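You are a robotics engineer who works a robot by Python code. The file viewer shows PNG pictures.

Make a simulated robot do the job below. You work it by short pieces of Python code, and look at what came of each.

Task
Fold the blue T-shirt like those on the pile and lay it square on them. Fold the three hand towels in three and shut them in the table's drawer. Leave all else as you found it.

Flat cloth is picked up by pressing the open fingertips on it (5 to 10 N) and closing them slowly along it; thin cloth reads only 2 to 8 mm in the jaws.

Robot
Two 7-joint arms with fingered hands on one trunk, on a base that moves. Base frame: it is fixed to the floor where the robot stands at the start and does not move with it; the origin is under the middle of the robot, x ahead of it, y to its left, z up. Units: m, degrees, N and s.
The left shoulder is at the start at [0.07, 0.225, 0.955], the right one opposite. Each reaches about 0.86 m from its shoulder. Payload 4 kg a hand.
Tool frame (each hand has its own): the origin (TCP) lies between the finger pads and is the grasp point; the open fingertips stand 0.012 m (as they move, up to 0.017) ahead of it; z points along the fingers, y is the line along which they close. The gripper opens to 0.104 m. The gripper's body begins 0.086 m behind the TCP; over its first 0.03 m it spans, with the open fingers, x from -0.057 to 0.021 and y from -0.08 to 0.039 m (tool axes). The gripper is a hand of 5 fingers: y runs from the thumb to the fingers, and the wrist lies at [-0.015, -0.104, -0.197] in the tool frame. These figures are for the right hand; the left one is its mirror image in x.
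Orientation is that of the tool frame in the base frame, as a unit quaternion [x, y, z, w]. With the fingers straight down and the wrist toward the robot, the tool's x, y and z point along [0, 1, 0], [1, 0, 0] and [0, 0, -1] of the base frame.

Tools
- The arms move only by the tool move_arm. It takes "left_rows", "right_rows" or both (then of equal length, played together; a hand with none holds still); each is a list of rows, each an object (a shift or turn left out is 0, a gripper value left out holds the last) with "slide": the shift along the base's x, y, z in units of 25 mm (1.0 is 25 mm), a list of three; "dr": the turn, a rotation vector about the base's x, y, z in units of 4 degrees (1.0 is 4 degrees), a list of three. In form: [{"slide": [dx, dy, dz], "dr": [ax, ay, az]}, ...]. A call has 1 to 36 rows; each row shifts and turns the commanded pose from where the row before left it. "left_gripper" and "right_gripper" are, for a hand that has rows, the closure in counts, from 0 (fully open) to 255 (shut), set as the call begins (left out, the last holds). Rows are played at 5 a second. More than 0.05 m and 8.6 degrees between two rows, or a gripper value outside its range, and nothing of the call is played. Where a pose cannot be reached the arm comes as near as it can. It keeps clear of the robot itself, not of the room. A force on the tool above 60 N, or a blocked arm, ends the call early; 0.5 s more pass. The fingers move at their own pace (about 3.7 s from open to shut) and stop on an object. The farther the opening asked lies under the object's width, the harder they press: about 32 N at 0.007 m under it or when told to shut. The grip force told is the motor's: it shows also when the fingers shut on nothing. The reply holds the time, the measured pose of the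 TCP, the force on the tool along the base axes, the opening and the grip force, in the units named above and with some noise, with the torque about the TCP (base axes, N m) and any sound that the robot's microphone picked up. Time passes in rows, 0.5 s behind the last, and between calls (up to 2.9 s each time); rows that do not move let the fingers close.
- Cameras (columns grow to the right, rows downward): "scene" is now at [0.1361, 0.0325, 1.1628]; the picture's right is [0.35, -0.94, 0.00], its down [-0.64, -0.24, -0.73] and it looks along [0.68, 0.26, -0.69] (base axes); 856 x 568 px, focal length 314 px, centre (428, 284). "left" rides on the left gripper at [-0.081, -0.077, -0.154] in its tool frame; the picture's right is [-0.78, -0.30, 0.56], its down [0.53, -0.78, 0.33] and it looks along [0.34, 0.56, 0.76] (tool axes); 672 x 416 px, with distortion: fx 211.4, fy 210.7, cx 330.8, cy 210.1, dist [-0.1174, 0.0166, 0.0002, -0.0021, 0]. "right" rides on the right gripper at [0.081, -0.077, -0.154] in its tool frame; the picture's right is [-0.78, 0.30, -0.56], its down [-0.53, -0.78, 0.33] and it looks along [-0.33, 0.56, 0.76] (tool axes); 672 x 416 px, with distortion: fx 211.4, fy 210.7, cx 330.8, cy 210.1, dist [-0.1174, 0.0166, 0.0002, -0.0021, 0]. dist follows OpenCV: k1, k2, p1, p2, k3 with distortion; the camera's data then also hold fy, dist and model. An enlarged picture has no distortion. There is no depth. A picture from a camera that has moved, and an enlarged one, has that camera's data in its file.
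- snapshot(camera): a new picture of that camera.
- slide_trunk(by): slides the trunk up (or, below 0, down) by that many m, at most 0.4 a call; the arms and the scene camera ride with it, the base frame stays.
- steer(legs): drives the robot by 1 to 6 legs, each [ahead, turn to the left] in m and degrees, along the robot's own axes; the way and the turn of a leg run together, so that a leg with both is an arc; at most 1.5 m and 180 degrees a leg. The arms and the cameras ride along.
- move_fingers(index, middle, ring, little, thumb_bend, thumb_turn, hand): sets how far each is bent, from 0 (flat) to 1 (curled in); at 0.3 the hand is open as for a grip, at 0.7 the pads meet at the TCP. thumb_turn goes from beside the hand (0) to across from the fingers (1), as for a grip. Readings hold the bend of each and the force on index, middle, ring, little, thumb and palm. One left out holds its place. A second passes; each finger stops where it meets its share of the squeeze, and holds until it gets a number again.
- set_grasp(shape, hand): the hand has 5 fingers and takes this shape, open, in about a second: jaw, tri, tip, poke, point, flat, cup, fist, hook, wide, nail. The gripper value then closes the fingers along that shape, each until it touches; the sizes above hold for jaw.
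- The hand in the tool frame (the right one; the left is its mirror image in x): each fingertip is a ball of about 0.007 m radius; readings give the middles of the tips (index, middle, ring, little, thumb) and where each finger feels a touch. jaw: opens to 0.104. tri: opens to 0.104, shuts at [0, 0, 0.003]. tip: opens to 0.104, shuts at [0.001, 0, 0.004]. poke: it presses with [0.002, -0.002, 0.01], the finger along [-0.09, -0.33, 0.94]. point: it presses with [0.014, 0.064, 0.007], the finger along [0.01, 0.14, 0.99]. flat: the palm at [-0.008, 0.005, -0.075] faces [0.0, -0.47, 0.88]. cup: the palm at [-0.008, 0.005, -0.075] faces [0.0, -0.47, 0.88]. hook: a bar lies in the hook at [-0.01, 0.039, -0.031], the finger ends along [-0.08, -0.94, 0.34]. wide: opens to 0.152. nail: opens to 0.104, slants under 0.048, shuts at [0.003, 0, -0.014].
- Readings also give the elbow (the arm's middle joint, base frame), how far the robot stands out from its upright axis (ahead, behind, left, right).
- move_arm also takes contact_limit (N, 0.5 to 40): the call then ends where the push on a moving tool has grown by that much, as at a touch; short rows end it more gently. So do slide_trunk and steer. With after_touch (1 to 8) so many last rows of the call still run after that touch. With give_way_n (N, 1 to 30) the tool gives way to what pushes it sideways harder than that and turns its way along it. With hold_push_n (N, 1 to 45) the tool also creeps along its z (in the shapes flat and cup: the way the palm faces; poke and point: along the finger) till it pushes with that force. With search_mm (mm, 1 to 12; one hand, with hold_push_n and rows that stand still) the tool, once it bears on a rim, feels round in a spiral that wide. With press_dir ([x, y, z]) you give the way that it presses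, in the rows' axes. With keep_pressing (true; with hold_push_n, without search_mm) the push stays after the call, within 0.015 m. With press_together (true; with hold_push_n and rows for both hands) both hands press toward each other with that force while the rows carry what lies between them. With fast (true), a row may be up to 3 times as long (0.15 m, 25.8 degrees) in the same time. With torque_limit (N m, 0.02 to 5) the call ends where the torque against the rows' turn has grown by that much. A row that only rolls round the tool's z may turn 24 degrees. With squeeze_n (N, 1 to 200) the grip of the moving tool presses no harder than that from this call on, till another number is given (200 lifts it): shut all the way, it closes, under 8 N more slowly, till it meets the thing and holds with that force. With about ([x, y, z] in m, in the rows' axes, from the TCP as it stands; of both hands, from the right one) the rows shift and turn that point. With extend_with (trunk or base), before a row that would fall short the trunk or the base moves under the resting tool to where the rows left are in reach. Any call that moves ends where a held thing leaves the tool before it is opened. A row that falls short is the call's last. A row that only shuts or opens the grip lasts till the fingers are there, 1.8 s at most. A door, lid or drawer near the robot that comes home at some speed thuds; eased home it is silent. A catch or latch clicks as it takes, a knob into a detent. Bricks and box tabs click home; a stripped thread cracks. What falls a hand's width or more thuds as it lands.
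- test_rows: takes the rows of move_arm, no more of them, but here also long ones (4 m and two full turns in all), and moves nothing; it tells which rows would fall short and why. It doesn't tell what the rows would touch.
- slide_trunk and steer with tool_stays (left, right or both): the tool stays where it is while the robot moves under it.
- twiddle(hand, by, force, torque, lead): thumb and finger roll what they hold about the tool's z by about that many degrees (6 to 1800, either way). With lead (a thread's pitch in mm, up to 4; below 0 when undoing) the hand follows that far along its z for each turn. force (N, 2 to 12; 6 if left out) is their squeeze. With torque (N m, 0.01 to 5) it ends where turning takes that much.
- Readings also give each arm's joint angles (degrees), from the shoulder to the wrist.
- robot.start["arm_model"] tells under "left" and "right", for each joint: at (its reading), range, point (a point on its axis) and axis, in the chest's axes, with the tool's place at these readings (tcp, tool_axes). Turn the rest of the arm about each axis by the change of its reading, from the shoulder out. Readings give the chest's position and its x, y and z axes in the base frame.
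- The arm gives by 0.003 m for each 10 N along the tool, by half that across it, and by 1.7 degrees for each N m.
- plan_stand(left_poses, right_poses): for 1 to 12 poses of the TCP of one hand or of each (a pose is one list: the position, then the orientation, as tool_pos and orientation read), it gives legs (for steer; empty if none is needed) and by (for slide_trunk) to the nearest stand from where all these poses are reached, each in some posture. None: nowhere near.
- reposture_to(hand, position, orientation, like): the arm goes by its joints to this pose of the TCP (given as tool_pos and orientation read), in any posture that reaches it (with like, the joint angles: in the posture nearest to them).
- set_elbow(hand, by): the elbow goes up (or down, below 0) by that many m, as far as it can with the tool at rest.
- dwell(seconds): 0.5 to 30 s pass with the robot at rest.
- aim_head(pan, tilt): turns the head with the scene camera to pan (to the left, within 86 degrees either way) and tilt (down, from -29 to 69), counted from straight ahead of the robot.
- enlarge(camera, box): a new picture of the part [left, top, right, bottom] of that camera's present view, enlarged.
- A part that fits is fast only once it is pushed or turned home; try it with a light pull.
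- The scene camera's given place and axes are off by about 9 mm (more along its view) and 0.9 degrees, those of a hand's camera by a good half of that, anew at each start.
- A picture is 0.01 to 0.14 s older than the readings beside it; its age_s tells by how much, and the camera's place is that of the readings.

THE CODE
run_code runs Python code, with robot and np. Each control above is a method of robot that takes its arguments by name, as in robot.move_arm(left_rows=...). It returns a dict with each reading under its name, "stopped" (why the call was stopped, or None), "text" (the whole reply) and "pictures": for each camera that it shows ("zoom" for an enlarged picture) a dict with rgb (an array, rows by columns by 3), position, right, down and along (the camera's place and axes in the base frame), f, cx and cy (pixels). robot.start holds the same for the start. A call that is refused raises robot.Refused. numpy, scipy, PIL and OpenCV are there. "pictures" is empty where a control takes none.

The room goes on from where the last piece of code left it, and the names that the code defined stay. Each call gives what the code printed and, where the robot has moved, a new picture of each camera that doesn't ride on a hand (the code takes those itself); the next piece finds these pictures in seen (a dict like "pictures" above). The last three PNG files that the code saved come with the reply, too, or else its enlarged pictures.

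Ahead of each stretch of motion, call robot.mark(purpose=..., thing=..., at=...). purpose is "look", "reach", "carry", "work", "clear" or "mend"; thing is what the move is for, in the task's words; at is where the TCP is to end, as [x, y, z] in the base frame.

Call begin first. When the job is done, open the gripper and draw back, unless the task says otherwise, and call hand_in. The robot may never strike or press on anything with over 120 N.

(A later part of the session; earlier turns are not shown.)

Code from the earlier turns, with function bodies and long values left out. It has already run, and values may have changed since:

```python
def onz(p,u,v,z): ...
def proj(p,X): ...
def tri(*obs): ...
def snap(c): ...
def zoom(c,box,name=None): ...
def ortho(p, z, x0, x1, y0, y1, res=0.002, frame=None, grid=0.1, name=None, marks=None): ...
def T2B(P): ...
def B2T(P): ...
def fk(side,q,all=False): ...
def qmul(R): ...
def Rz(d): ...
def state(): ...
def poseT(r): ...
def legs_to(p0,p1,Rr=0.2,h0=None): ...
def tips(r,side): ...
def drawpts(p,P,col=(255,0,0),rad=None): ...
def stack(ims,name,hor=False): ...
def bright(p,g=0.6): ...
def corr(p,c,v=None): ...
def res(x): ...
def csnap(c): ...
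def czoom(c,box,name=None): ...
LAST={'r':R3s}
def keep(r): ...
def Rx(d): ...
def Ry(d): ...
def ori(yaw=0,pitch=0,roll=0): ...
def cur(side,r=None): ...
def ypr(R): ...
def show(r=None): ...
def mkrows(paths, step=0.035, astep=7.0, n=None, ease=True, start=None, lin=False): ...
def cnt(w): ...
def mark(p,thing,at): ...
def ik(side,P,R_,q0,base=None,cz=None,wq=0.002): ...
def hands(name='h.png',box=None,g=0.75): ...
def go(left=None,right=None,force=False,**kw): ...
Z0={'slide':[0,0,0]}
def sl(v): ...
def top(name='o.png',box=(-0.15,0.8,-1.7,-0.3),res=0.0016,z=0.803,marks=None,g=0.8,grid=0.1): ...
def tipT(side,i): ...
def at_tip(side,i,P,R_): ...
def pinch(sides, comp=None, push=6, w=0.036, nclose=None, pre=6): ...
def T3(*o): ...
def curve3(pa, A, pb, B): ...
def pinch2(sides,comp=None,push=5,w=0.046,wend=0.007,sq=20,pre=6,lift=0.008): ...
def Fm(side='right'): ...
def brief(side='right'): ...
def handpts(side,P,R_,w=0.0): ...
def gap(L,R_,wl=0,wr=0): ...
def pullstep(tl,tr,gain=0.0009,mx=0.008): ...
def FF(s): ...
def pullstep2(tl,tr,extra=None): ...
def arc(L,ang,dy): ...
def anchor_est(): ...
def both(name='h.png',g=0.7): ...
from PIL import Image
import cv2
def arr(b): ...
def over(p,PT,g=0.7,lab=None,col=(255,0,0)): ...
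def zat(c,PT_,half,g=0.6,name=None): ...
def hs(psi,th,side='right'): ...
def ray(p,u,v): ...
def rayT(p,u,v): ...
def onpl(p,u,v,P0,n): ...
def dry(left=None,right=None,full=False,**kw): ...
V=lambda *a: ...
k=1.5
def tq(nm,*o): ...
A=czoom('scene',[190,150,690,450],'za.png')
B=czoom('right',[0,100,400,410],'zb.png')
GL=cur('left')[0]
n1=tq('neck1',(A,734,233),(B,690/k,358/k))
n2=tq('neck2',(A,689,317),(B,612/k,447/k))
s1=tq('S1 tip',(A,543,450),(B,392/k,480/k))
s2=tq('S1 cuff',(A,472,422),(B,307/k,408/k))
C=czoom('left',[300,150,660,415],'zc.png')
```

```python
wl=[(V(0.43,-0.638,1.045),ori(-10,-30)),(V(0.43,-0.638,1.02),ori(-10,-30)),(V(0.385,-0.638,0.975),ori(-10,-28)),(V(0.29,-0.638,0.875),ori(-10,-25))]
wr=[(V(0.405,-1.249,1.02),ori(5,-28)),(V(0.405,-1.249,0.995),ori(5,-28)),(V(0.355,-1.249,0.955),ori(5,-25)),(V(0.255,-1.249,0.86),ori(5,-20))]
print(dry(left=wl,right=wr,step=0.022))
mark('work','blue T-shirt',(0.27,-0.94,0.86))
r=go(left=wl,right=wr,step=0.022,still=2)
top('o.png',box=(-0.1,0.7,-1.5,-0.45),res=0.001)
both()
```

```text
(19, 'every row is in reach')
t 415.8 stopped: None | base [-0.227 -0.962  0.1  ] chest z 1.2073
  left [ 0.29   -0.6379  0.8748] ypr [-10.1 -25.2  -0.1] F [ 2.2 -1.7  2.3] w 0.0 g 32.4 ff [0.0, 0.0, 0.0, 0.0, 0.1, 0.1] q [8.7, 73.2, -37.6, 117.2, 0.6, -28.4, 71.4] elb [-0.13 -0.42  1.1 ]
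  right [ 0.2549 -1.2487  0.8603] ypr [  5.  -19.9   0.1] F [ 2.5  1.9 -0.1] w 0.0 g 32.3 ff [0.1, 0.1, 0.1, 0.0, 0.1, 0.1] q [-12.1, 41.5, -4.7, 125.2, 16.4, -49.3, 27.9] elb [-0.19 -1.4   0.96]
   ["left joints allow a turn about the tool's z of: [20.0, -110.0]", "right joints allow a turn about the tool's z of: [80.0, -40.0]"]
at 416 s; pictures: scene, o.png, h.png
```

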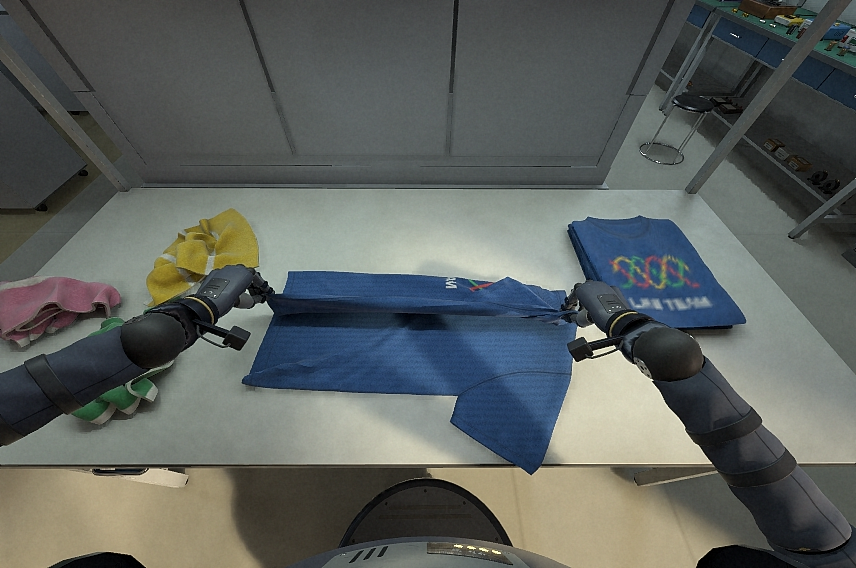

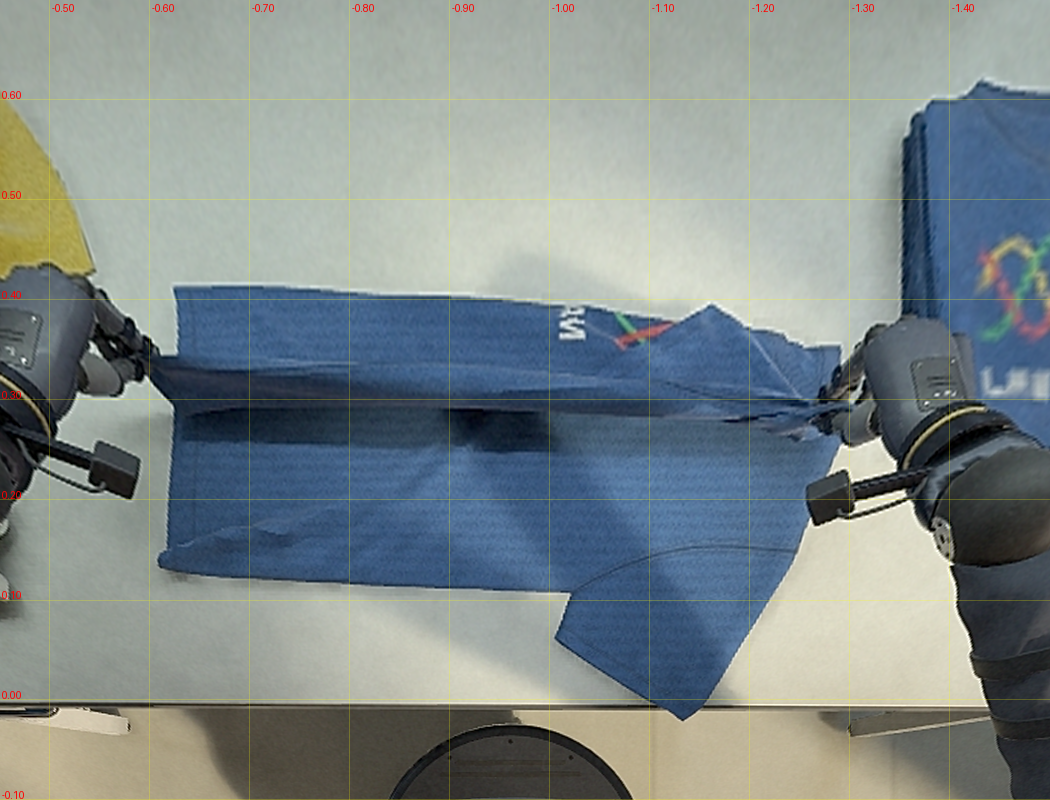

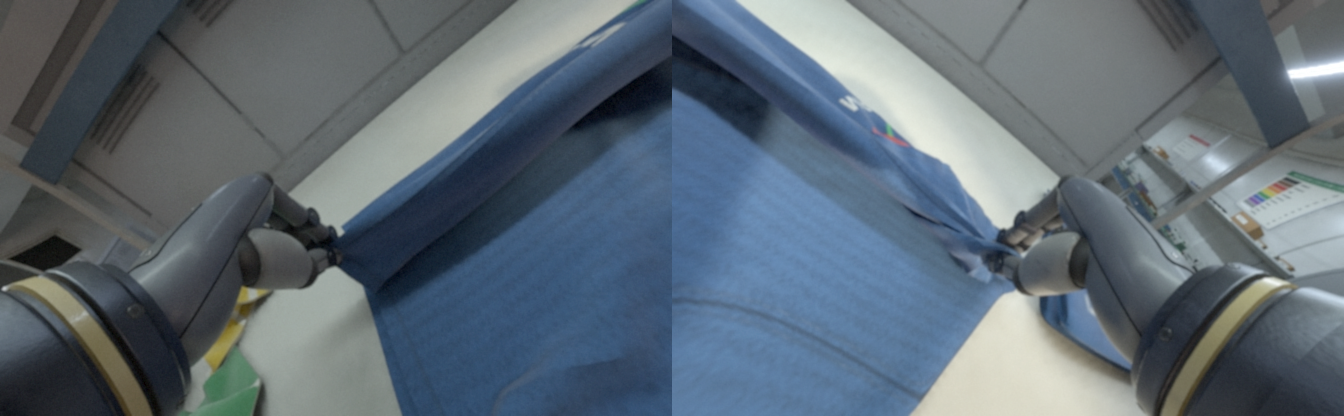

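```python
mark('clear','blue T-shirt',(0.25,-1.255,0.835))
r=go(left=[(V(0.275,-0.64,0.85),ori(-10,-22))],right=[(V(0.245,-1.25,0.832),ori(5,-12))],n=4,quiet=True)
r=keep(robot.move_arm(right_rows=[Z0]*4,right_gripper=cnt(0.035)))
mark('reach','blue T-shirt',(0.365,-1.163,0.86))
r=go(right=[(V(0.25,-1.262,0.875),ori(5,-8)),(V(0.355,-1.17,0.885),ori(0,4))],rg=cnt(0.046),still=1)
top('o.png',box=(0.1,0.55,-1.4,-0.9),res=0.0006)
hands('h.png',box=[150,110,520,380])
```

```text
t 421.0 stopped: None | base [-0.227 -0.962  0.1  ] chest z 1.2073
  left [ 0.2748 -0.6399  0.8508] ypr [-10.2 -22.    0.3] F [ 2.3 -0.5  2.1] w 0.0 g 32.4 ff [0.0, 0.1, 0.0, 0.1, 0.0, 0.0] q [7.6, 72.5, -39.2, 117.0, 1.0, -29.5, 70.1] elb [-0.13 -0.42  1.1 ]
  right [ 0.355  -1.1703  0.8853] ypr [-0.1  3.9  0.2] F [0.4 0.4 0.7] w 0.0445 g 0.0 ff [0.0, 0.0, 0.1, 0.0, 0.1, 0.0] q [32.6, 27.6, -27.3, 101.2, 24.0, -87.4, 29.6] elb [ 0.02 -1.33  0.97]
   ["right joints allow a turn about the tool's z of: [80.0, -150.0]"]
at 421 s; pictures: scene, o.png, h.png
```

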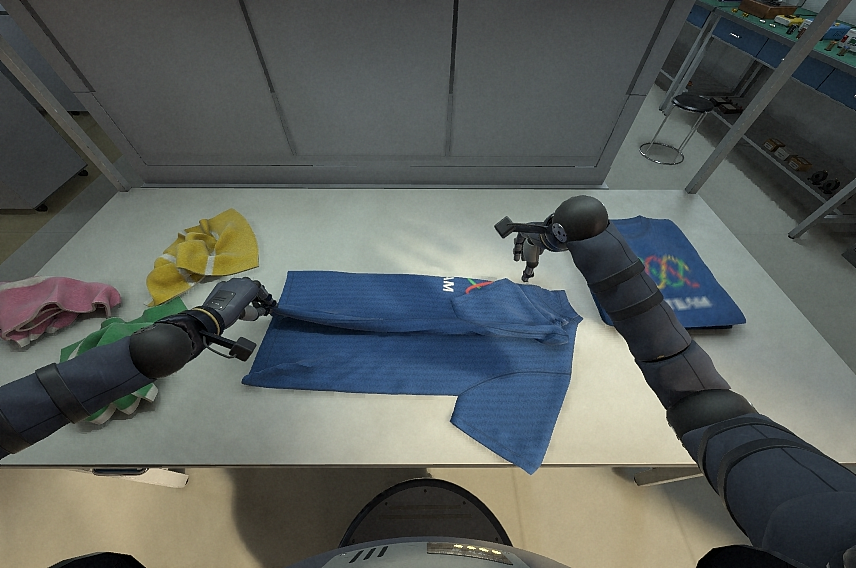

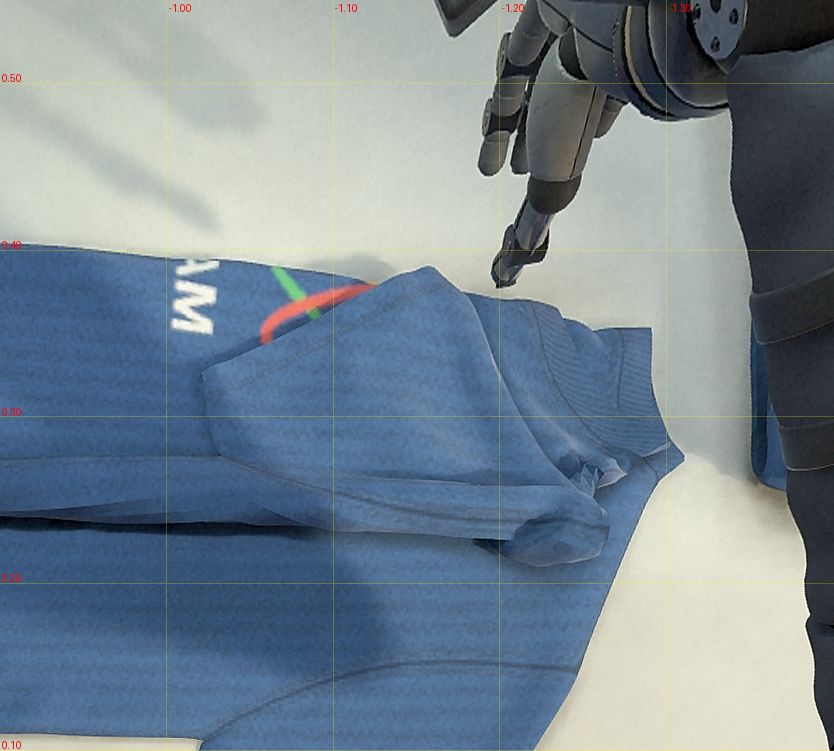

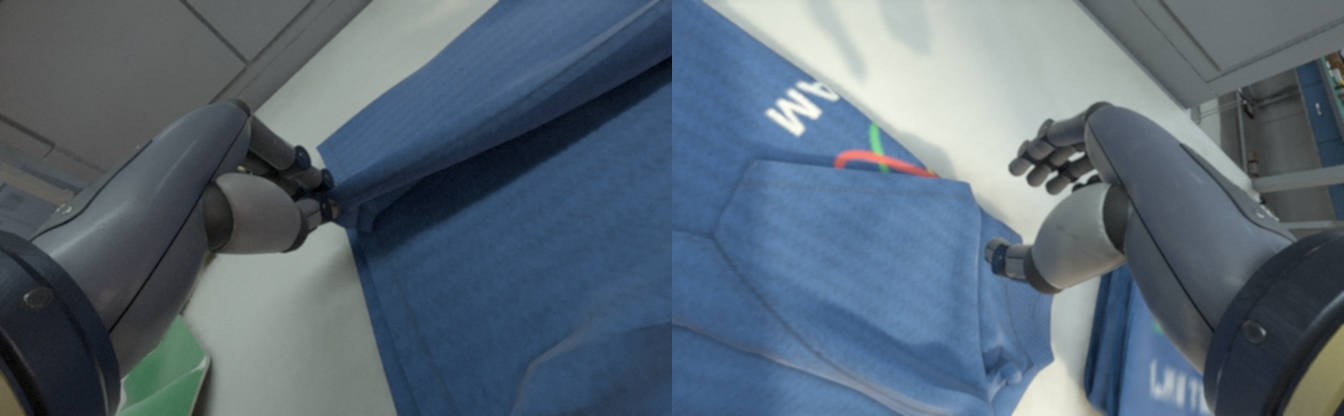

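```python
A=zat('scene',V(0.33,-1.17,0.82),42,0.6,'za.png')
B=zat('right',V(0.335,-1.17,0.82),85,0.7,'zb.png')
```

```text
at 421 s; pictures: za.png, zb.png
```

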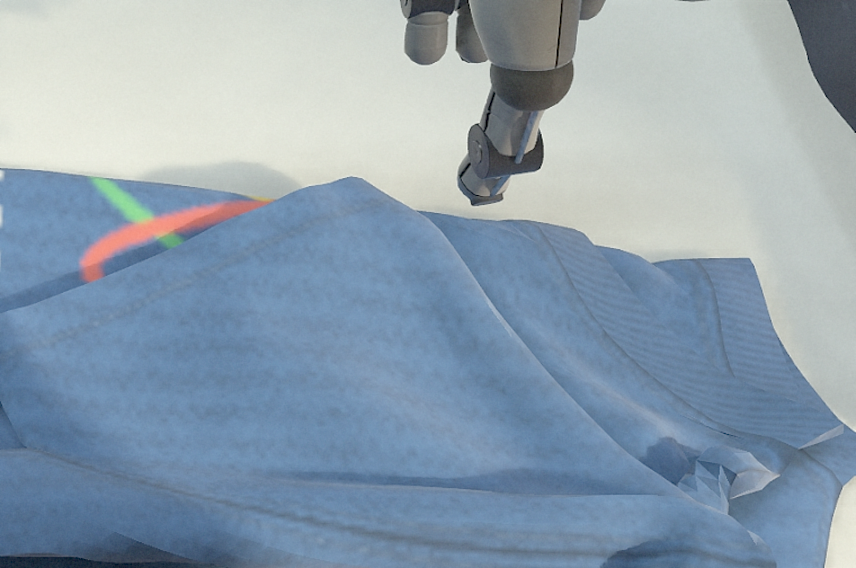

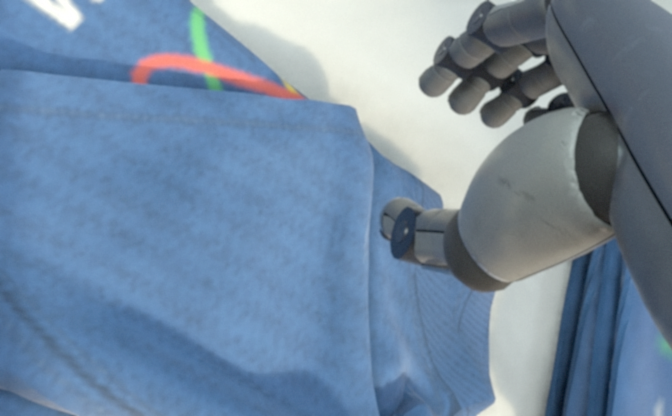

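```python
tq('tip',(A,356,178),(B,355,107))
tq('print cross',(A,152,228),(B,207,68)); tq('red end',(A,90,262),(B,140,72))
def curv(pa,ea,pb,eb):
    # match points of polyline ea to polyline eb by the smallest ray gap
    eb=np.array(eb,float); s=np.r_[0,np.cumsum(np.linalg.norm(np.diff(eb,axis=0),axis=1))]
    tt=np.linspace(0,s[-1],200); EB=np.c_[np.interp(tt,s,eb[:,0]),np.interp(tt,s,eb[:,1])]
    out=[]
    for a in ea:
        o1,d1=rayT(pa,*a); best=None
        for b in EB:
            o2,d2=rayT(pb,*b); n=np.cross(d1,d2); g=abs((o2-o1)@n)/np.linalg.norm(n)
            if best is None or g<best[0]:
                t=np.cross(o2-o1,d2)@n/(n@n); best=(g,o1+t*d1)
        out.append(best[1]); print('  ',a,np.round(best[1],4),round(best[0],4))
    return np.array(out)
print('top edge'); curv(A,[(418,212),(460,260),(510,335),(580,410),(660,475)],B,[(355,107),(372,150),(372,200),(369,270),(370,340),(377,415)])
print('cuff'); curv(A,[(305,187),(230,218),(150,252),(60,291)],B,[(355,107),(305,98),(220,91),(140,83),(0,69)])
```

```text
tip [ 0.372 -1.151  0.825] [0.0003 0.0003] d=0.702
print cross [ 0.353 -1.08   0.82 ] [0.0007 0.0007] d=0.708
red end [ 0.338 -1.058  0.821] [0.0015 0.0015] d=0.703
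top edge
   (418, 212) [ 0.3565 -1.1697  0.8255] 0.0
   (460, 260) [ 0.3342 -1.1792  0.828 ] 0.0001
   (510, 335) [ 0.314  -1.1957  0.8131] 0.0001
   (580, 410) [ 0.2776 -1.2079  0.8237] 0.0
   (660, 475) [ 0.2527 -1.2269  0.8252] 0.0031
cuff
   (305, 187) [ 0.3627 -1.1308  0.8315] 0.0003
   (230, 218) [ 0.351  -1.104   0.8294] 0.0003
   (150, 252) [ 0.3375 -1.0757  0.8283] 0.0002
   (60, 291) [ 0.3247 -1.0451  0.8238] 0.0001
at 421 s; pictures: none, as the robot has not moved
```

```python
R1=ori(0,-18)
pa=at_tip('right',4,V(0.325,-1.14,0.85),R1); pb=at_tip('right',4,V(0.325,-1.14,0.8245),R1); pc=at_tip('right',4,V(0.392,-1.14,0.8235),R1)
print(pa,pb,pc)
mark('work','blue T-shirt',pc)
r=go(right=[(pa,R1),(pb,R1)],step=0.015,quiet=True); brief('right')
r=go(right=[(pc,R1)],left=[(V(0.34,-0.638,0.875),ori(-10,-24))],n=8,still=1)
top('o.png',box=(0.1,0.6,-1.4,-0.9),res=0.0006)
A=zat('scene',V(0.38,-1.15,0.82),42,0.6)
B=zat('right',V(0.385,-1.14,0.82),85,0.7,'zb.png')
```

```text
(array([ 0.35292326, -1.1399    ,  0.8624375 ]), array([[ 0.        ,  0.95105652,  0.30901699],
       [ 1.        ,  0.        ,  0.        ],
       [ 0.        ,  0.30901699, -0.95105652]])) (array([ 0.35292326, -1.1399    ,  0.8369375 ]), array([[ 0.        ,  0.95105652,  0.30901699],
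       [ 1.        ,  0.        ,  0.        ],
       [ 0.        ,  0.30901699, -0.95105652]])) (array([ 0.41992326, -1.1399    ,  0.8359375 ]), array([[ 0.        ,  0.95105652,  0.30901699],
       [ 1.        ,  0.        ,  0.        ],
       [ 0.        ,  0.30901699, -0.95105652]]))
Traceback (most recent call last):
  File "code140", line 5, in <module>
    mark('work','blue T-shirt',pc)
    ~~~~^^^^^^^^^^^^^^^^^^^^^^^^^^
  File "code13", line 68, in mark
    def mark(p,thing,at): robot.mark(purpose=p,thing=thing,at=[round(float(v),3) for v in T2B(at)])
                                                                                          ~~~^^^^
  File "code6", line 7, in T2B
    def T2B(P): return np.asarray(P,float)@RT.T+TO
                       ~~~~~~~~~~^^^^^^^^^
ValueError: setting an array element with a sequence. The requested array has an inhomogeneous shape after 2 dimensions. The detected shape was (2, 3) + inhomogeneous part.
at 421 s; pictures: none, as the robot has not moved
```

```python
mark('work','blue T-shirt',pc[0])
r=go(right=[pa,pb],step=0.015,quiet=True); brief('right')
r=go(right=[pc],left=[(V(0.34,-0.638,0.875),ori(-10,-24))],n=8,still=1)
top('o.png',box=(0.1,0.6,-1.4,-0.9),res=0.0006)
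A=zat('scene',V(0.38,-1.15,0.82),42,0.6,'za.png')
B=zat('right',V(0.385,-1.14,0.82),85,0.7,'zb.png')
```

```text
right [ 0.3534 -1.1396  0.8365] F [ 1.7 -0.5  0.9] g 0.0 tips y [ 0.0306  0.0298 -0.0304] 
t 424.9 stopped: None | base [-0.227 -0.962  0.1  ] chest z 1.2066
  left [ 0.3398 -0.6378  0.8744] ypr [ -9.5 -23.7  -0.4] F [-0.1 -0.8  0.5] w 0.0 g 31.6 ff [0.0, 0.0, 0.0, 0.0, 0.0, 0.1] q [24.5, 67.7, -47.1, 108.6, 14.2, -29.0, 58.8] elb [-0.09 -0.44  1.09]
  right [ 0.4202 -1.1396  0.8358] ypr [ -0.1 -18.2  -0. ] F [ 0.6 -2.3 -0.6] w 0.0445 g 0.0 ff [0.0, 0.0, 0.0, 0.0, 0.0, 0.0] q [26.0, 23.2, -32.2, 93.0, 2.0, -56.5, 38.0] elb [-0.01 -1.31  0.94]
   ["left joints allow a turn about the tool's z of: [20.0, -160.0]", "right joints allow a turn about the tool's z of: [170.0, -190.0]"]
at 425 s; pictures: scene, o.png, za.png, zb.png
```

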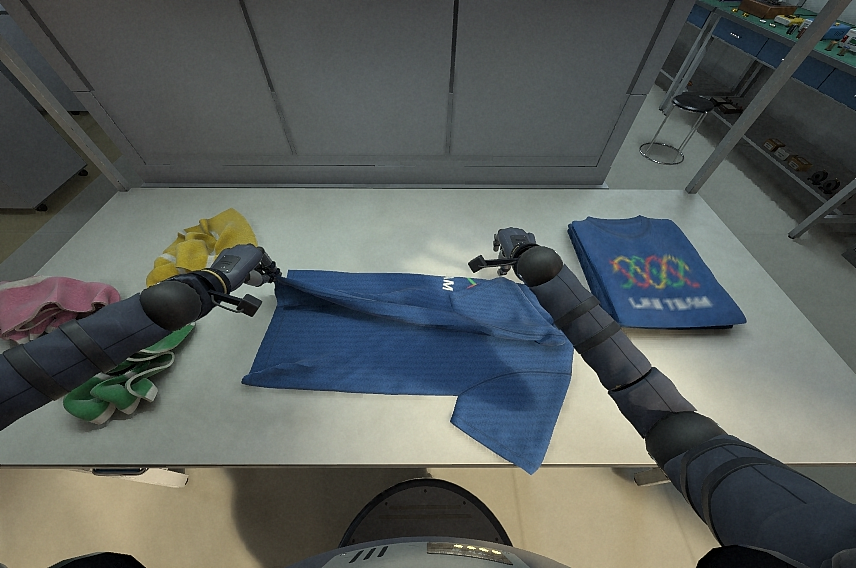

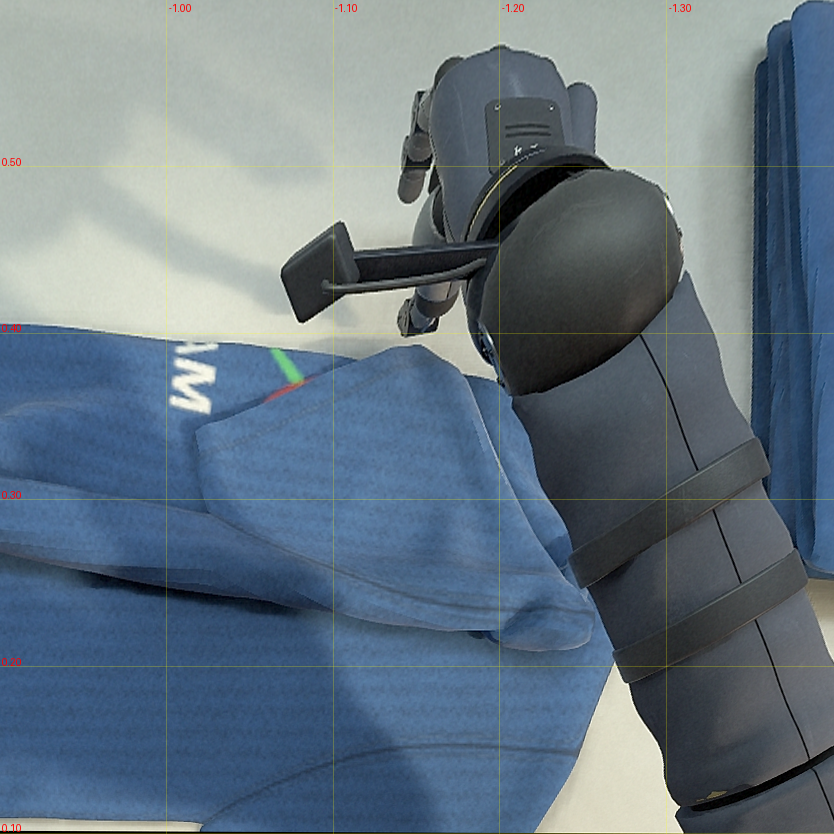

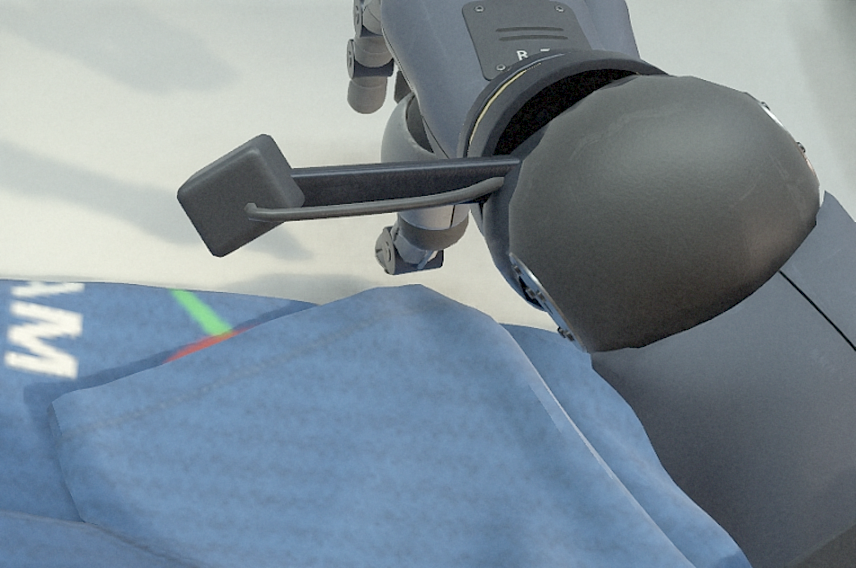

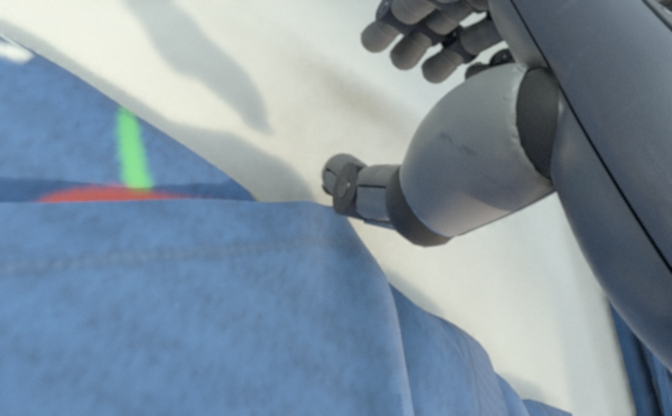

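```python
print('top edge'); E=curv(A,[(420,286),(470,308),(505,328),(550,395),(600,455),(660,520)],B,[(320,203),(345,215),(365,245),(387,280),(400,330),(408,380),(412,415)])
print('cuff'); curv(A,[(370,290),(305,308),(230,338),(150,368)],B,[(320,203),(255,201),(170,199),(40,202),(0,203)])
print('fold right of sleeve'); curv(A,[(515,326),(545,331)],B,[(390,287),(420,308),(450,322),(480,345),(495,372)])
qR=LAST['r']['right_joint angles']
for yaw in (60,75,90,105):
    print(yaw,ik('right',V(0.335,-1.17,0.83),ori(yaw,-18),qR))
```

```text
top edge
   (420, 286) [ 0.3409 -1.1317  0.8663] 0.002
   (470, 308) [ 0.3557 -1.1568  0.8363] 0.0034
   (505, 328) [ 0.3668 -1.1764  0.8111] 0.0031
   (550, 395) [ 0.3407 -1.1882  0.807 ] 0.0
   (600, 455) [ 0.3319 -1.2098  0.7835] 0.0025
   (660, 520) [ 0.3371 -1.2465  0.7334] 0.0098
cuff
   (370, 290) [ 0.3687 -1.126   0.8299] 0.0
   (305, 308) [ 0.3587 -1.102   0.8327] 0.0001
   (230, 338) [ 0.3503 -1.0765  0.8269] 0.0001
   (150, 368) [ 0.3385 -1.0486  0.8257] 0.0001
fold right of sleeve
   (515, 326) [ 0.3497 -1.1714  0.8342] 0.0
   (545, 331) [ 0.3518 -1.1833  0.8286] 0.0
60 (array([ 19.62515034,  27.10407971,  -7.72813432,  85.96107311,
        74.10777866, -70.25461099, -57.94031784]), np.float64(0.00010464010469662213), np.float64(0.00010110509213019234))
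75 (array([ 27.07383004,  22.86441666,  -4.99732914,  74.56734846,
        76.05807459, -85.41318768, -73.22410427]), np.float64(0.00011227561536258694), np.float64(9.686216607961833e-05))
90 (array([ 35.73344344,  19.88786907,  -5.29103858,  61.37531036,
        74.85939971, -98.05153759, -87.01620357]), np.float64(0.00014542878772779843), np.float64(0.00010363936911216705))
105 (array([  45.40208396,   16.66457928,   -6.80096458,   45.69495863,
         69.79037625, -108.32968748, -101.95858798]), np.float64(0.00023442205717165237), np.float64(0.0001323571315784973))
at 425 s; pictures: none, as the robot has not moved
```

```python
R2=ori(85,-22)
t0=V(0.338,-1.198,0.8185); t1=V(0.341,-1.160,0.820)
P0=t0-R2@V(0,-0.027,0.003); P1=t1-R2@V(0,-0.007,0.003)
w=[(V(0.41,-1.15,0.865),ori(20,-18)),(P0+V(0.003,-0.004,0.035),ori(80,-22)),(P0,R2)]
print(dry(right=w))
mark('reach','blue T-shirt',P0)
r=go(right=w,rg=cnt(0.04),still=1)
A=zat('scene',V(0.34,-1.17,0.82),36,0.6,'za.png')
B=zat('right',V(0.34,-1.17,0.82),75,0.7,'zb.png')
```

```text
(14, 'every row is in reach')
t 428.4 stopped: None | base [-0.227 -0.962  0.1  ] chest z 1.2064
  left [ 0.3397 -0.638   0.8752] ypr [ -9.5 -23.8  -0.3] F [ 1.6 -1.6  0.9] w 0.0 g 31.4 ff [0.0, 0.1, 0.1, 0.0, 0.0, 0.1] q [24.6, 67.7, -47.1, 108.7, 14.2, -29.0, 58.8] elb [-0.09 -0.44  1.09]
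  right [ 0.3394 -1.1738  0.8316] ypr [ 85.1 -21.8   0.2] F [ 2.6 -0.2  0.3] w 0.0403 g 0.1 ff [0.0, 0.0, 0.0, 0.0, 0.0, 0.0] q [42.1, 38.0, -40.8, 61.4, 111.1, -75.2, -87.2] elb [ 0.03 -1.38  1.02]
   ["right joints allow a turn about the tool's z of: [240.0, -90.0]"]
at 428 s; pictures: scene, za.png, zb.png
```

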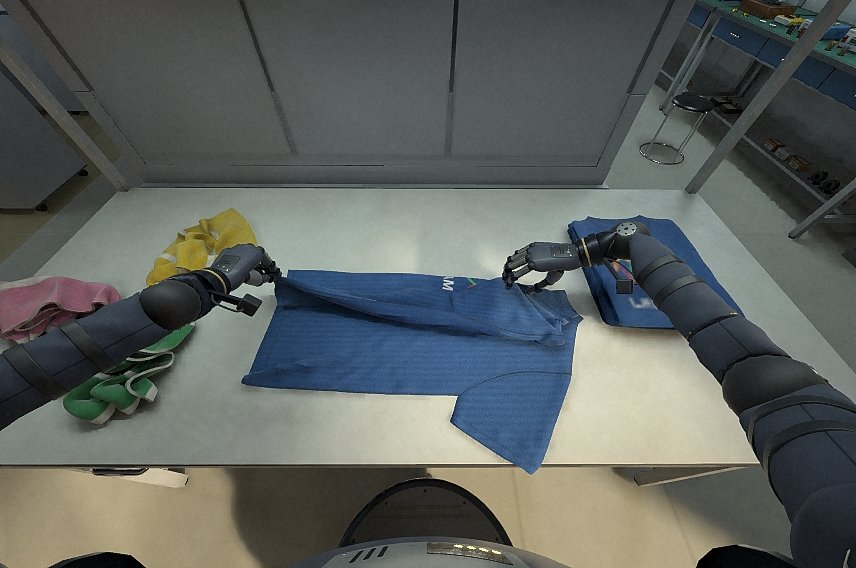

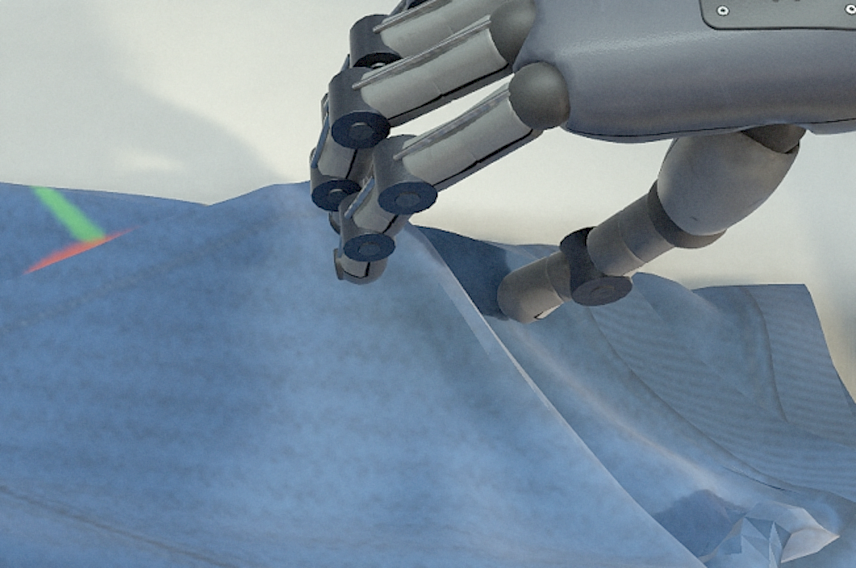

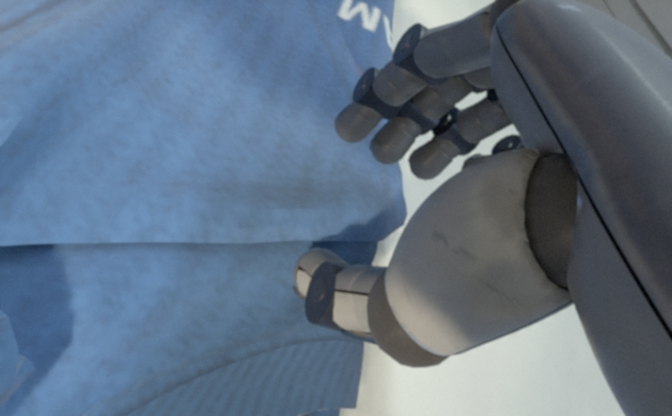

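```python
E=curv(A,[(420,235),(450,272),(480,315),(540,395),(620,485)],B,[(400,232),(375,240),(300,241),(150,243),(0,245)])
print([np.round(B2T(np.array(x)),4) for x in tips(LAST['r'],'right')])
tq('thumb',(A,521,297),(B,318,273))
```

```text
(420, 235) [ 0.3641 -1.1745  0.8133] 0.0001
   (450, 272) [ 0.35   -1.1808  0.8136] 0.0
   (480, 315) [ 0.335  -1.187   0.8127] 0.0001
   (540, 395) [ 0.3072 -1.1989  0.8122] 0.0001
   (620, 485) [ 0.2757 -1.2138  0.8144] 0.0002
[array([ 0.336 , -1.1469,  0.8389]), array([ 0.3527, -1.1483,  0.8381]), array([ 0.3688, -1.1505,  0.8414]), array([ 0.384 , -1.1544,  0.8534]), array([ 0.3374, -1.1984,  0.8183])]
thumb [ 0.338 -1.199  0.815] [0.0011 0.0011] d=0.678
at 428 s; pictures: none, as the robot has not moved
```

```python
R3=ori(85,-12)
t0=V(0.338,-1.198,0.8135)
P0=t0-R3@V(0,-0.027,0.003)
mark('reach','blue T-shirt',P0)
r=go(right=[(P0,R3)],n=3,quiet=True); brief('right')
# thumb path: 38 mm to the left, rising 7 mm in the second half
t1=V(0.341,-1.160,0.8205)
P1=t1-R3@V(0,-0.007,0.003); d=P1-P0
dz=d[2]; rows=[]
for i in range(8):
    v=V(d[0]/8,d[1]/8,0)
    v[2]=(-0.004/4) if i<4 else (dz+0.004)/4
    rows.append(sl(v))
print(rows[0])
r=keep(robot.move_arm(right_rows=rows+[Z0]*2,right_gripper=255)); brief('right')
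mark('work','blue T-shirt',(0.37,-1.15,0.875))
r=go(right=[(V(0.37,-1.15,0.875),ori(80,-15))],n=5,still=1)
A=zat('scene',V(0.34,-1.15,0.84),45,0.6,'za.png')
B=zat('right',V(0.35,-1.15,0.85),85,0.7,'zb.png')
```

```text
right [ 0.3402 -1.1725  0.8225] F [ 0.2 -1.5  1.1] g 0.0 tips y [ 0.0273  0.027  -0.0279] 
{'slide': [-0.024480571173926678, 0.08949585541661716, -0.04]}
right [ 0.3417 -1.1545  0.8244] F [ 1.4 -2.8 -0.9] g 31.8 tips y [ 0.003   0.0031 -0.0099] 
t 433.3 stopped: None | base [-0.227 -0.962  0.1  ] chest z 1.2064
  left [ 0.3399 -0.6379  0.8751] ypr [ -9.5 -23.8  -0.3] F [ 1.6 -1.5  1. ] w 0.0 g 32.0 ff [0.0, 0.0, 0.1, 0.0, 0.1, 0.0] q [24.6, 67.7, -47.1, 108.7, 14.3, -29.0, 58.8] elb [-0.09 -0.44  1.09]
  right [ 0.3696 -1.1498  0.8756] ypr [ 80.1 -14.8   0.1] F [ 0.5 -0.2 -2.7] w 0.0 g 31.6 ff [0.0, 0.1, 0.1, 0.1, 0.0, 0.0] q [48.5, 37.1, -43.5, 67.6, 101.8, -71.5, -70.9] elb [ 0.06 -1.37  1.04]
   ["right joints allow a turn about the tool's z of: [230.0, -100.0]"]
at 434 s; pictures: scene, za.png, zb.png
```

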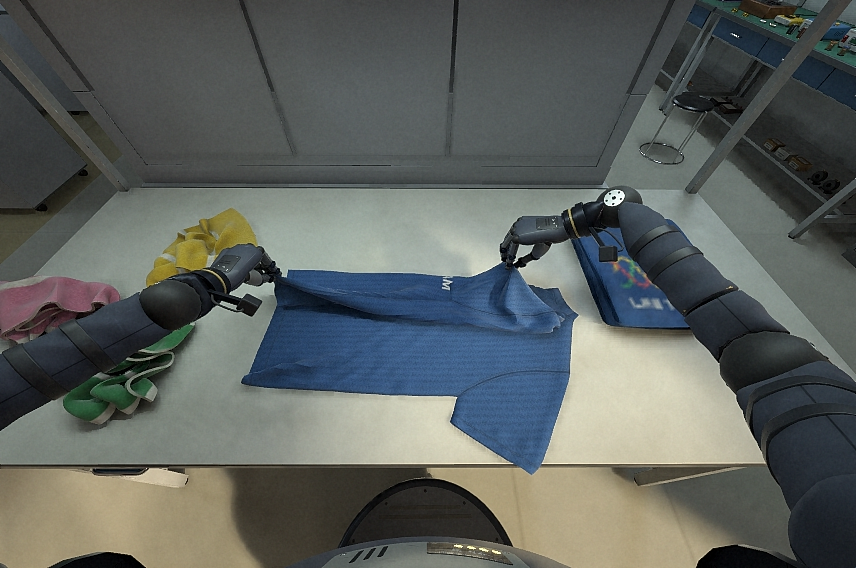

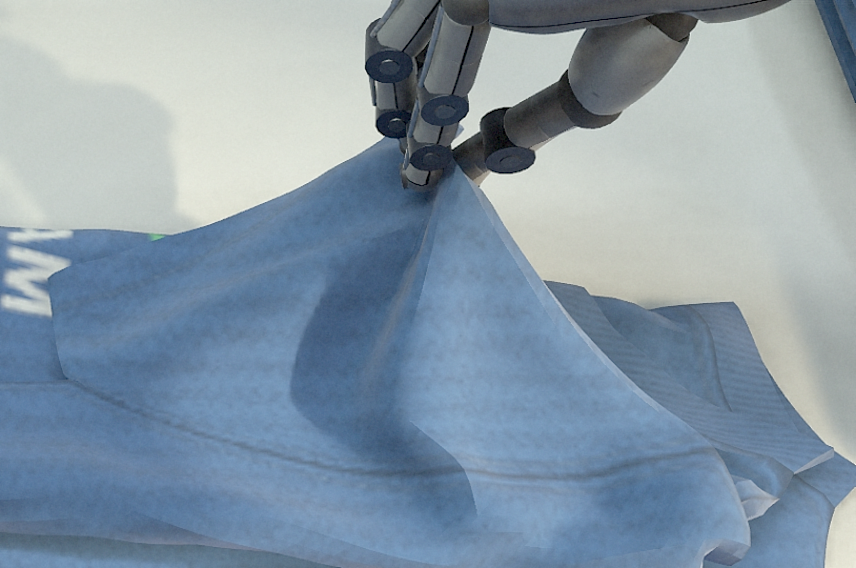

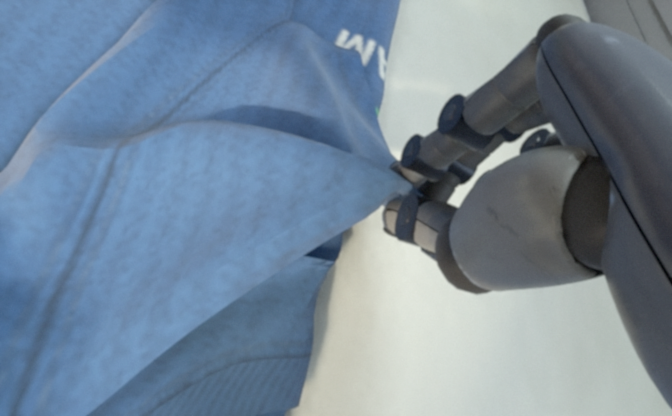

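```python
wl=[(V(0.44,-0.638,0.925),ori(-10,-28)),(V(0.565,-0.638,0.875),ori(-10,-32))]
wr=[(V(0.47,-1.14,0.975),ori(50,-25)),(V(0.605,-1.135,0.955),ori(20,-35))]
print(dry(left=wl,right=wr,step=0.022))
mark('work','blue T-shirt',(0.585,-0.89,0.915))
r=go(left=wl,right=wr,step=0.022,still=2)
top('o.png',box=(-0.1,0.75,-1.5,-0.45),res=0.001)
```

```text
(15, 'every row is in reach')
t 437.2 stopped: None | base [-0.227 -0.962  0.1  ] chest z 1.207
  left [ 0.5651 -0.6378  0.875 ] ypr [-10.2 -31.9   0.4] F [ 0.7 -2.7  1.1] w 0.0 g 31.7 ff [0.0, 0.0, 0.0, 0.0, 0.0, 0.1] q [61.7, 37.7, -75.8, 50.2, 51.3, -4.6, 24.0] elb [ 0.08 -0.55  1.08]
  right [ 0.6044 -1.135   0.9547] ypr [ 19.5 -35.1   0.3] F [ 3.2 -0.5 -1.8] w 0.0 g 32.8 ff [0.0, 0.0, 0.0, 0.1, 0.0, 0.0] q [58.7, 20.1, -44.3, 48.7, 58.0, -20.8, -11.7] elb [ 0.12 -1.29  1.06]
   ["left joints allow a turn about the tool's z of: [0.0, 0.0]", "right joints allow a turn about the tool's z of: [0.0, 0.0]"]
at 437 s; pictures: scene, o.png
```

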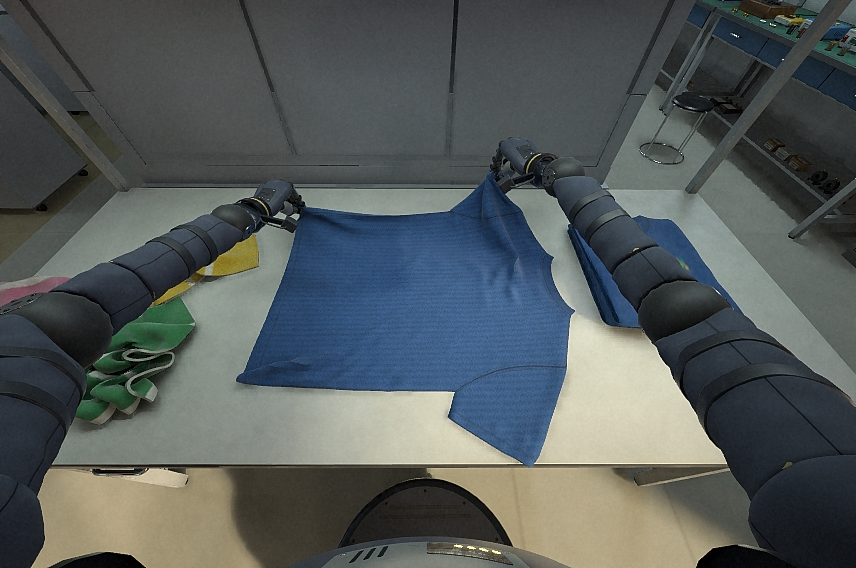

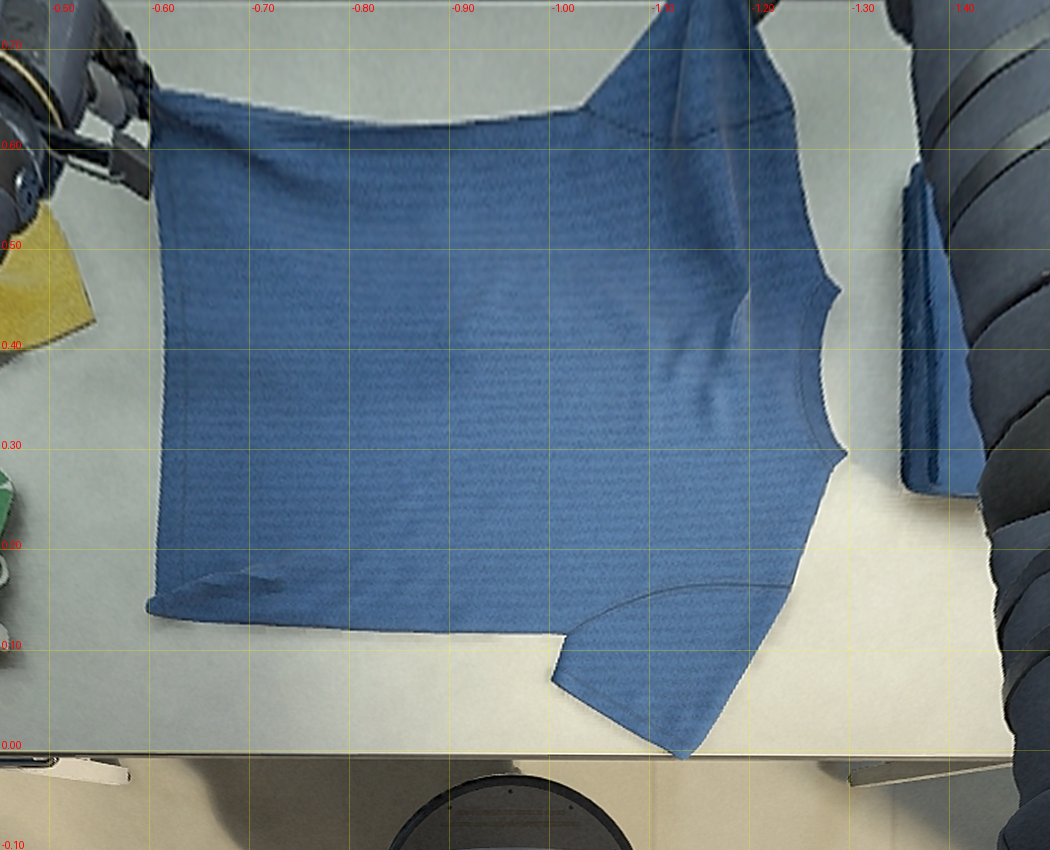

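```python
wl=[(V(0.525,-0.635,0.897),ori(-10,-32)),(V(0.475,-0.634,0.888),ori(-10,-32)),(V(0.442,-0.633,0.858),ori(-10,-33)),(V(0.428,-0.633,0.826),ori(-10,-33))]
wr=[(V(0.53,-1.137,0.992),ori(25,-33)),(V(0.43,-1.138,0.978),ori(35,-30)),(V(0.355,-1.138,0.915),ori(42,-28)),(V(0.322,-1.138,0.835),ori(45,-28))]
print(dry(left=wl,right=wr,step=0.02))
mark('work','blue T-shirt',(0.375,-0.885,0.83))
r=go(left=wl,right=wr,step=0.02,still=2)
top('o.png',box=(-0.1,0.75,-1.5,-0.45),res=0.001,z=0.81)
hands('h.png',box=[150,110,520,380])
```

```text
(20, 'every row is in reach')
t 442.6 stopped: None | base [-0.227 -0.962  0.1  ] chest z 1.2074
  left [ 0.4283 -0.6329  0.8259] ypr [ -9.9 -32.9  -0.3] F [ 3.1 -0.6  3.2] w 0.0 g 31.1 ff [0.1, 0.1, 0.1, 0.0, 0.0, 0.1] q [22.5, 47.1, -36.3, 83.4, 15.0, -13.4, 38.9] elb [-0.05 -0.5   1.  ]
  right [ 0.3223 -1.1383  0.835 ] ypr [ 44.8 -28.1   0.1] F [ 2.5 -0.7  0.5] w 0.0 g 32.1 ff [0.0, 0.0, 0.0, 0.0, 0.0, 0.0] q [25.2, 53.4, -48.4, 99.1, 84.5, -17.6, -33.0] elb [-0.06 -1.44  1.02]
   ["left joints allow a turn about the tool's z of: [300.0, -230.0]", "right joints allow a turn about the tool's z of: [0.0, 0.0]"]
at 443 s; pictures: scene, o.png, h.png
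```

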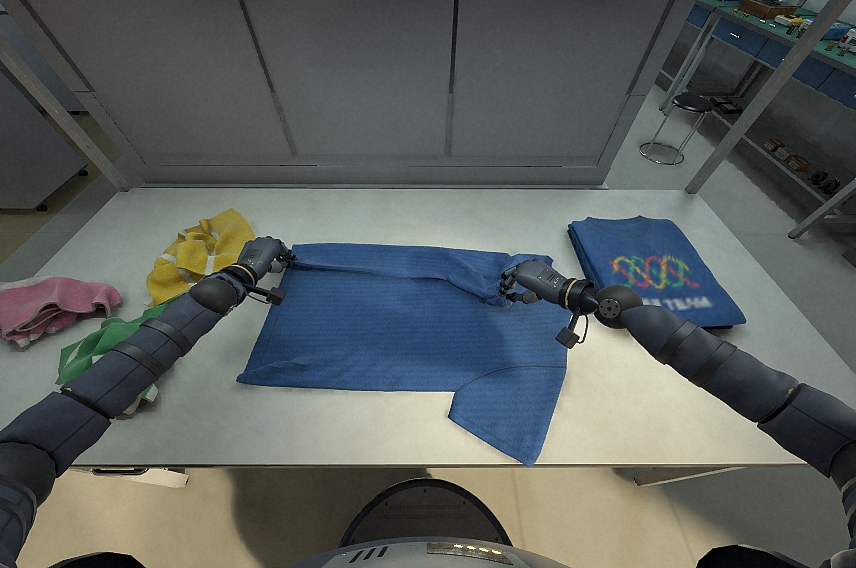

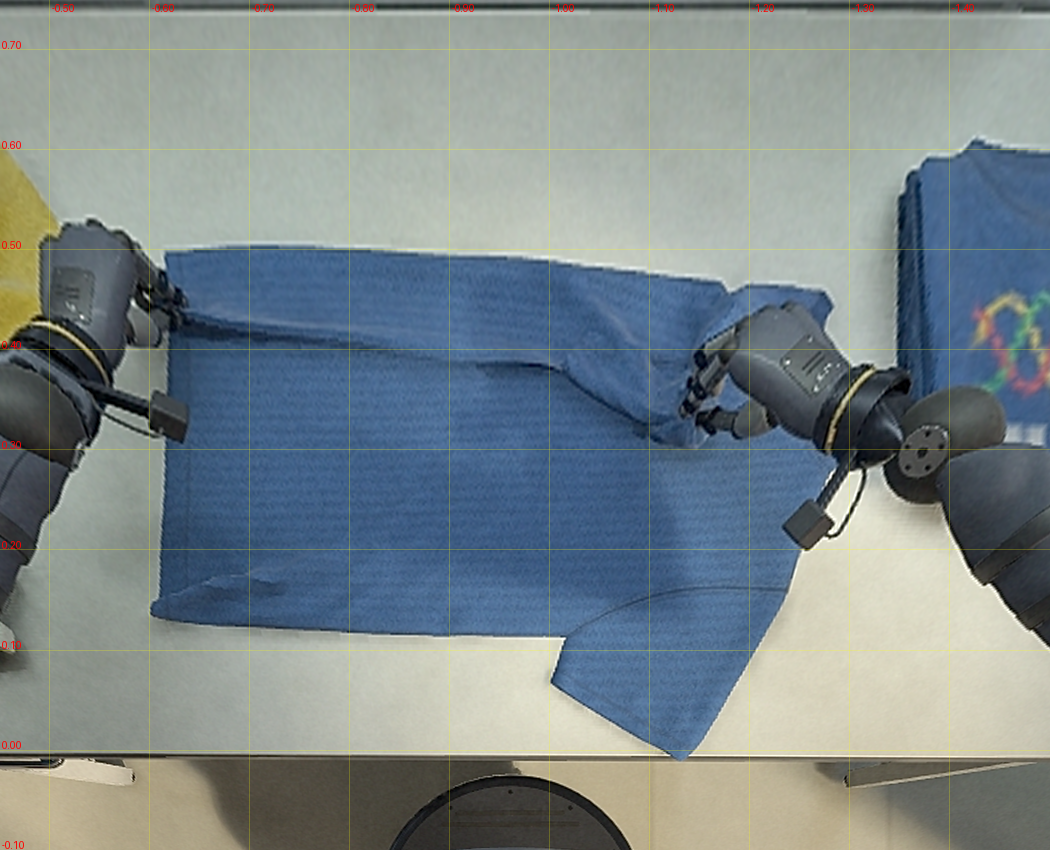

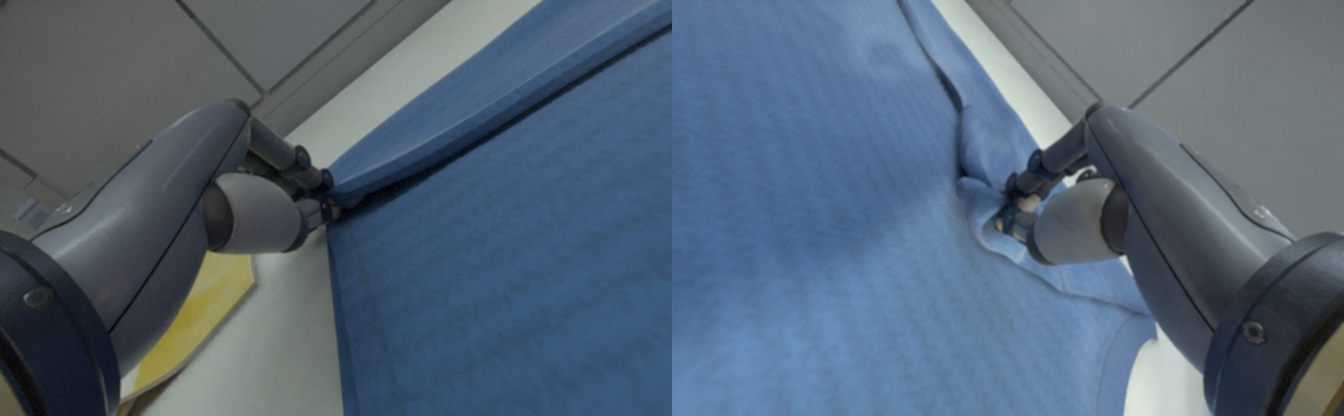

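```python
wl=[(V(0.47,-0.633,0.87),ori(-10,-32)),(V(0.52,-0.634,0.882),ori(-10,-32)),(V(0.555,-0.635,0.872),ori(-10,-32))]
wr=[(V(0.40,-1.145,0.91),ori(38,-30)),(V(0.51,-1.148,0.965),ori(28,-32)),(V(0.595,-1.148,0.95),ori(20,-35))]
mark('mend','blue T-shirt',(0.575,-0.89,0.91))
r=go(left=wl,right=wr,step=0.025,quiet=True)
wl=[(V(0.525,-0.634,0.875),ori(-10,-32)),(V(0.495,-0.634,0.868),ori(-10,-32)),(V(0.475,-0.633,0.85),ori(-10,-33))]
wr=[(V(0.53,-1.152,0.945),ori(25,-33)),(V(0.46,-1.155,0.92),ori(30,-32)),(V(0.395,-1.157,0.868),ori(35,-30))]
mark('work','blue T-shirt',(0.40,-0.89,0.825))
r=go(left=wl,right=wr,step=0.02,still=1)
top('o.png',box=(-0.1,0.75,-1.5,-0.45),res=0.001,z=0.81)
```

```text
t 449.5 stopped: None | base [-0.227 -0.962  0.1  ] chest z 1.2068
  left [ 0.4747 -0.6333  0.8496] ypr [ -9.9 -32.9  -0.3] F [3.3 0.  2.5] w 0.0 g 31.7 ff [0.0, 0.0, 0.1, 0.0, 0.0, 0.0] q [35.5, 46.4, -46.5, 75.7, 22.8, -13.1, 36.5] elb [-0.01 -0.51  1.02]
  right [ 0.3953 -1.1572  0.868 ] ypr [ 34.9 -30.2   0. ] F [ 3.9  1.  -1.8] w 0.0 g 31.8 ff [0.2, 0.0, 0.0, 0.0, 0.0, 0.0] q [31.7, 48.5, -46.2, 92.8, 66.2, -19.2, -11.7] elb [-0.02 -1.42  1.02]
   ["left joints allow a turn about the tool's z of: [10.0, -190.0]", "right joints allow a turn about the tool's z of: [100.0, 0.0]"]
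at 450 s; pictures: scene, o.png
```

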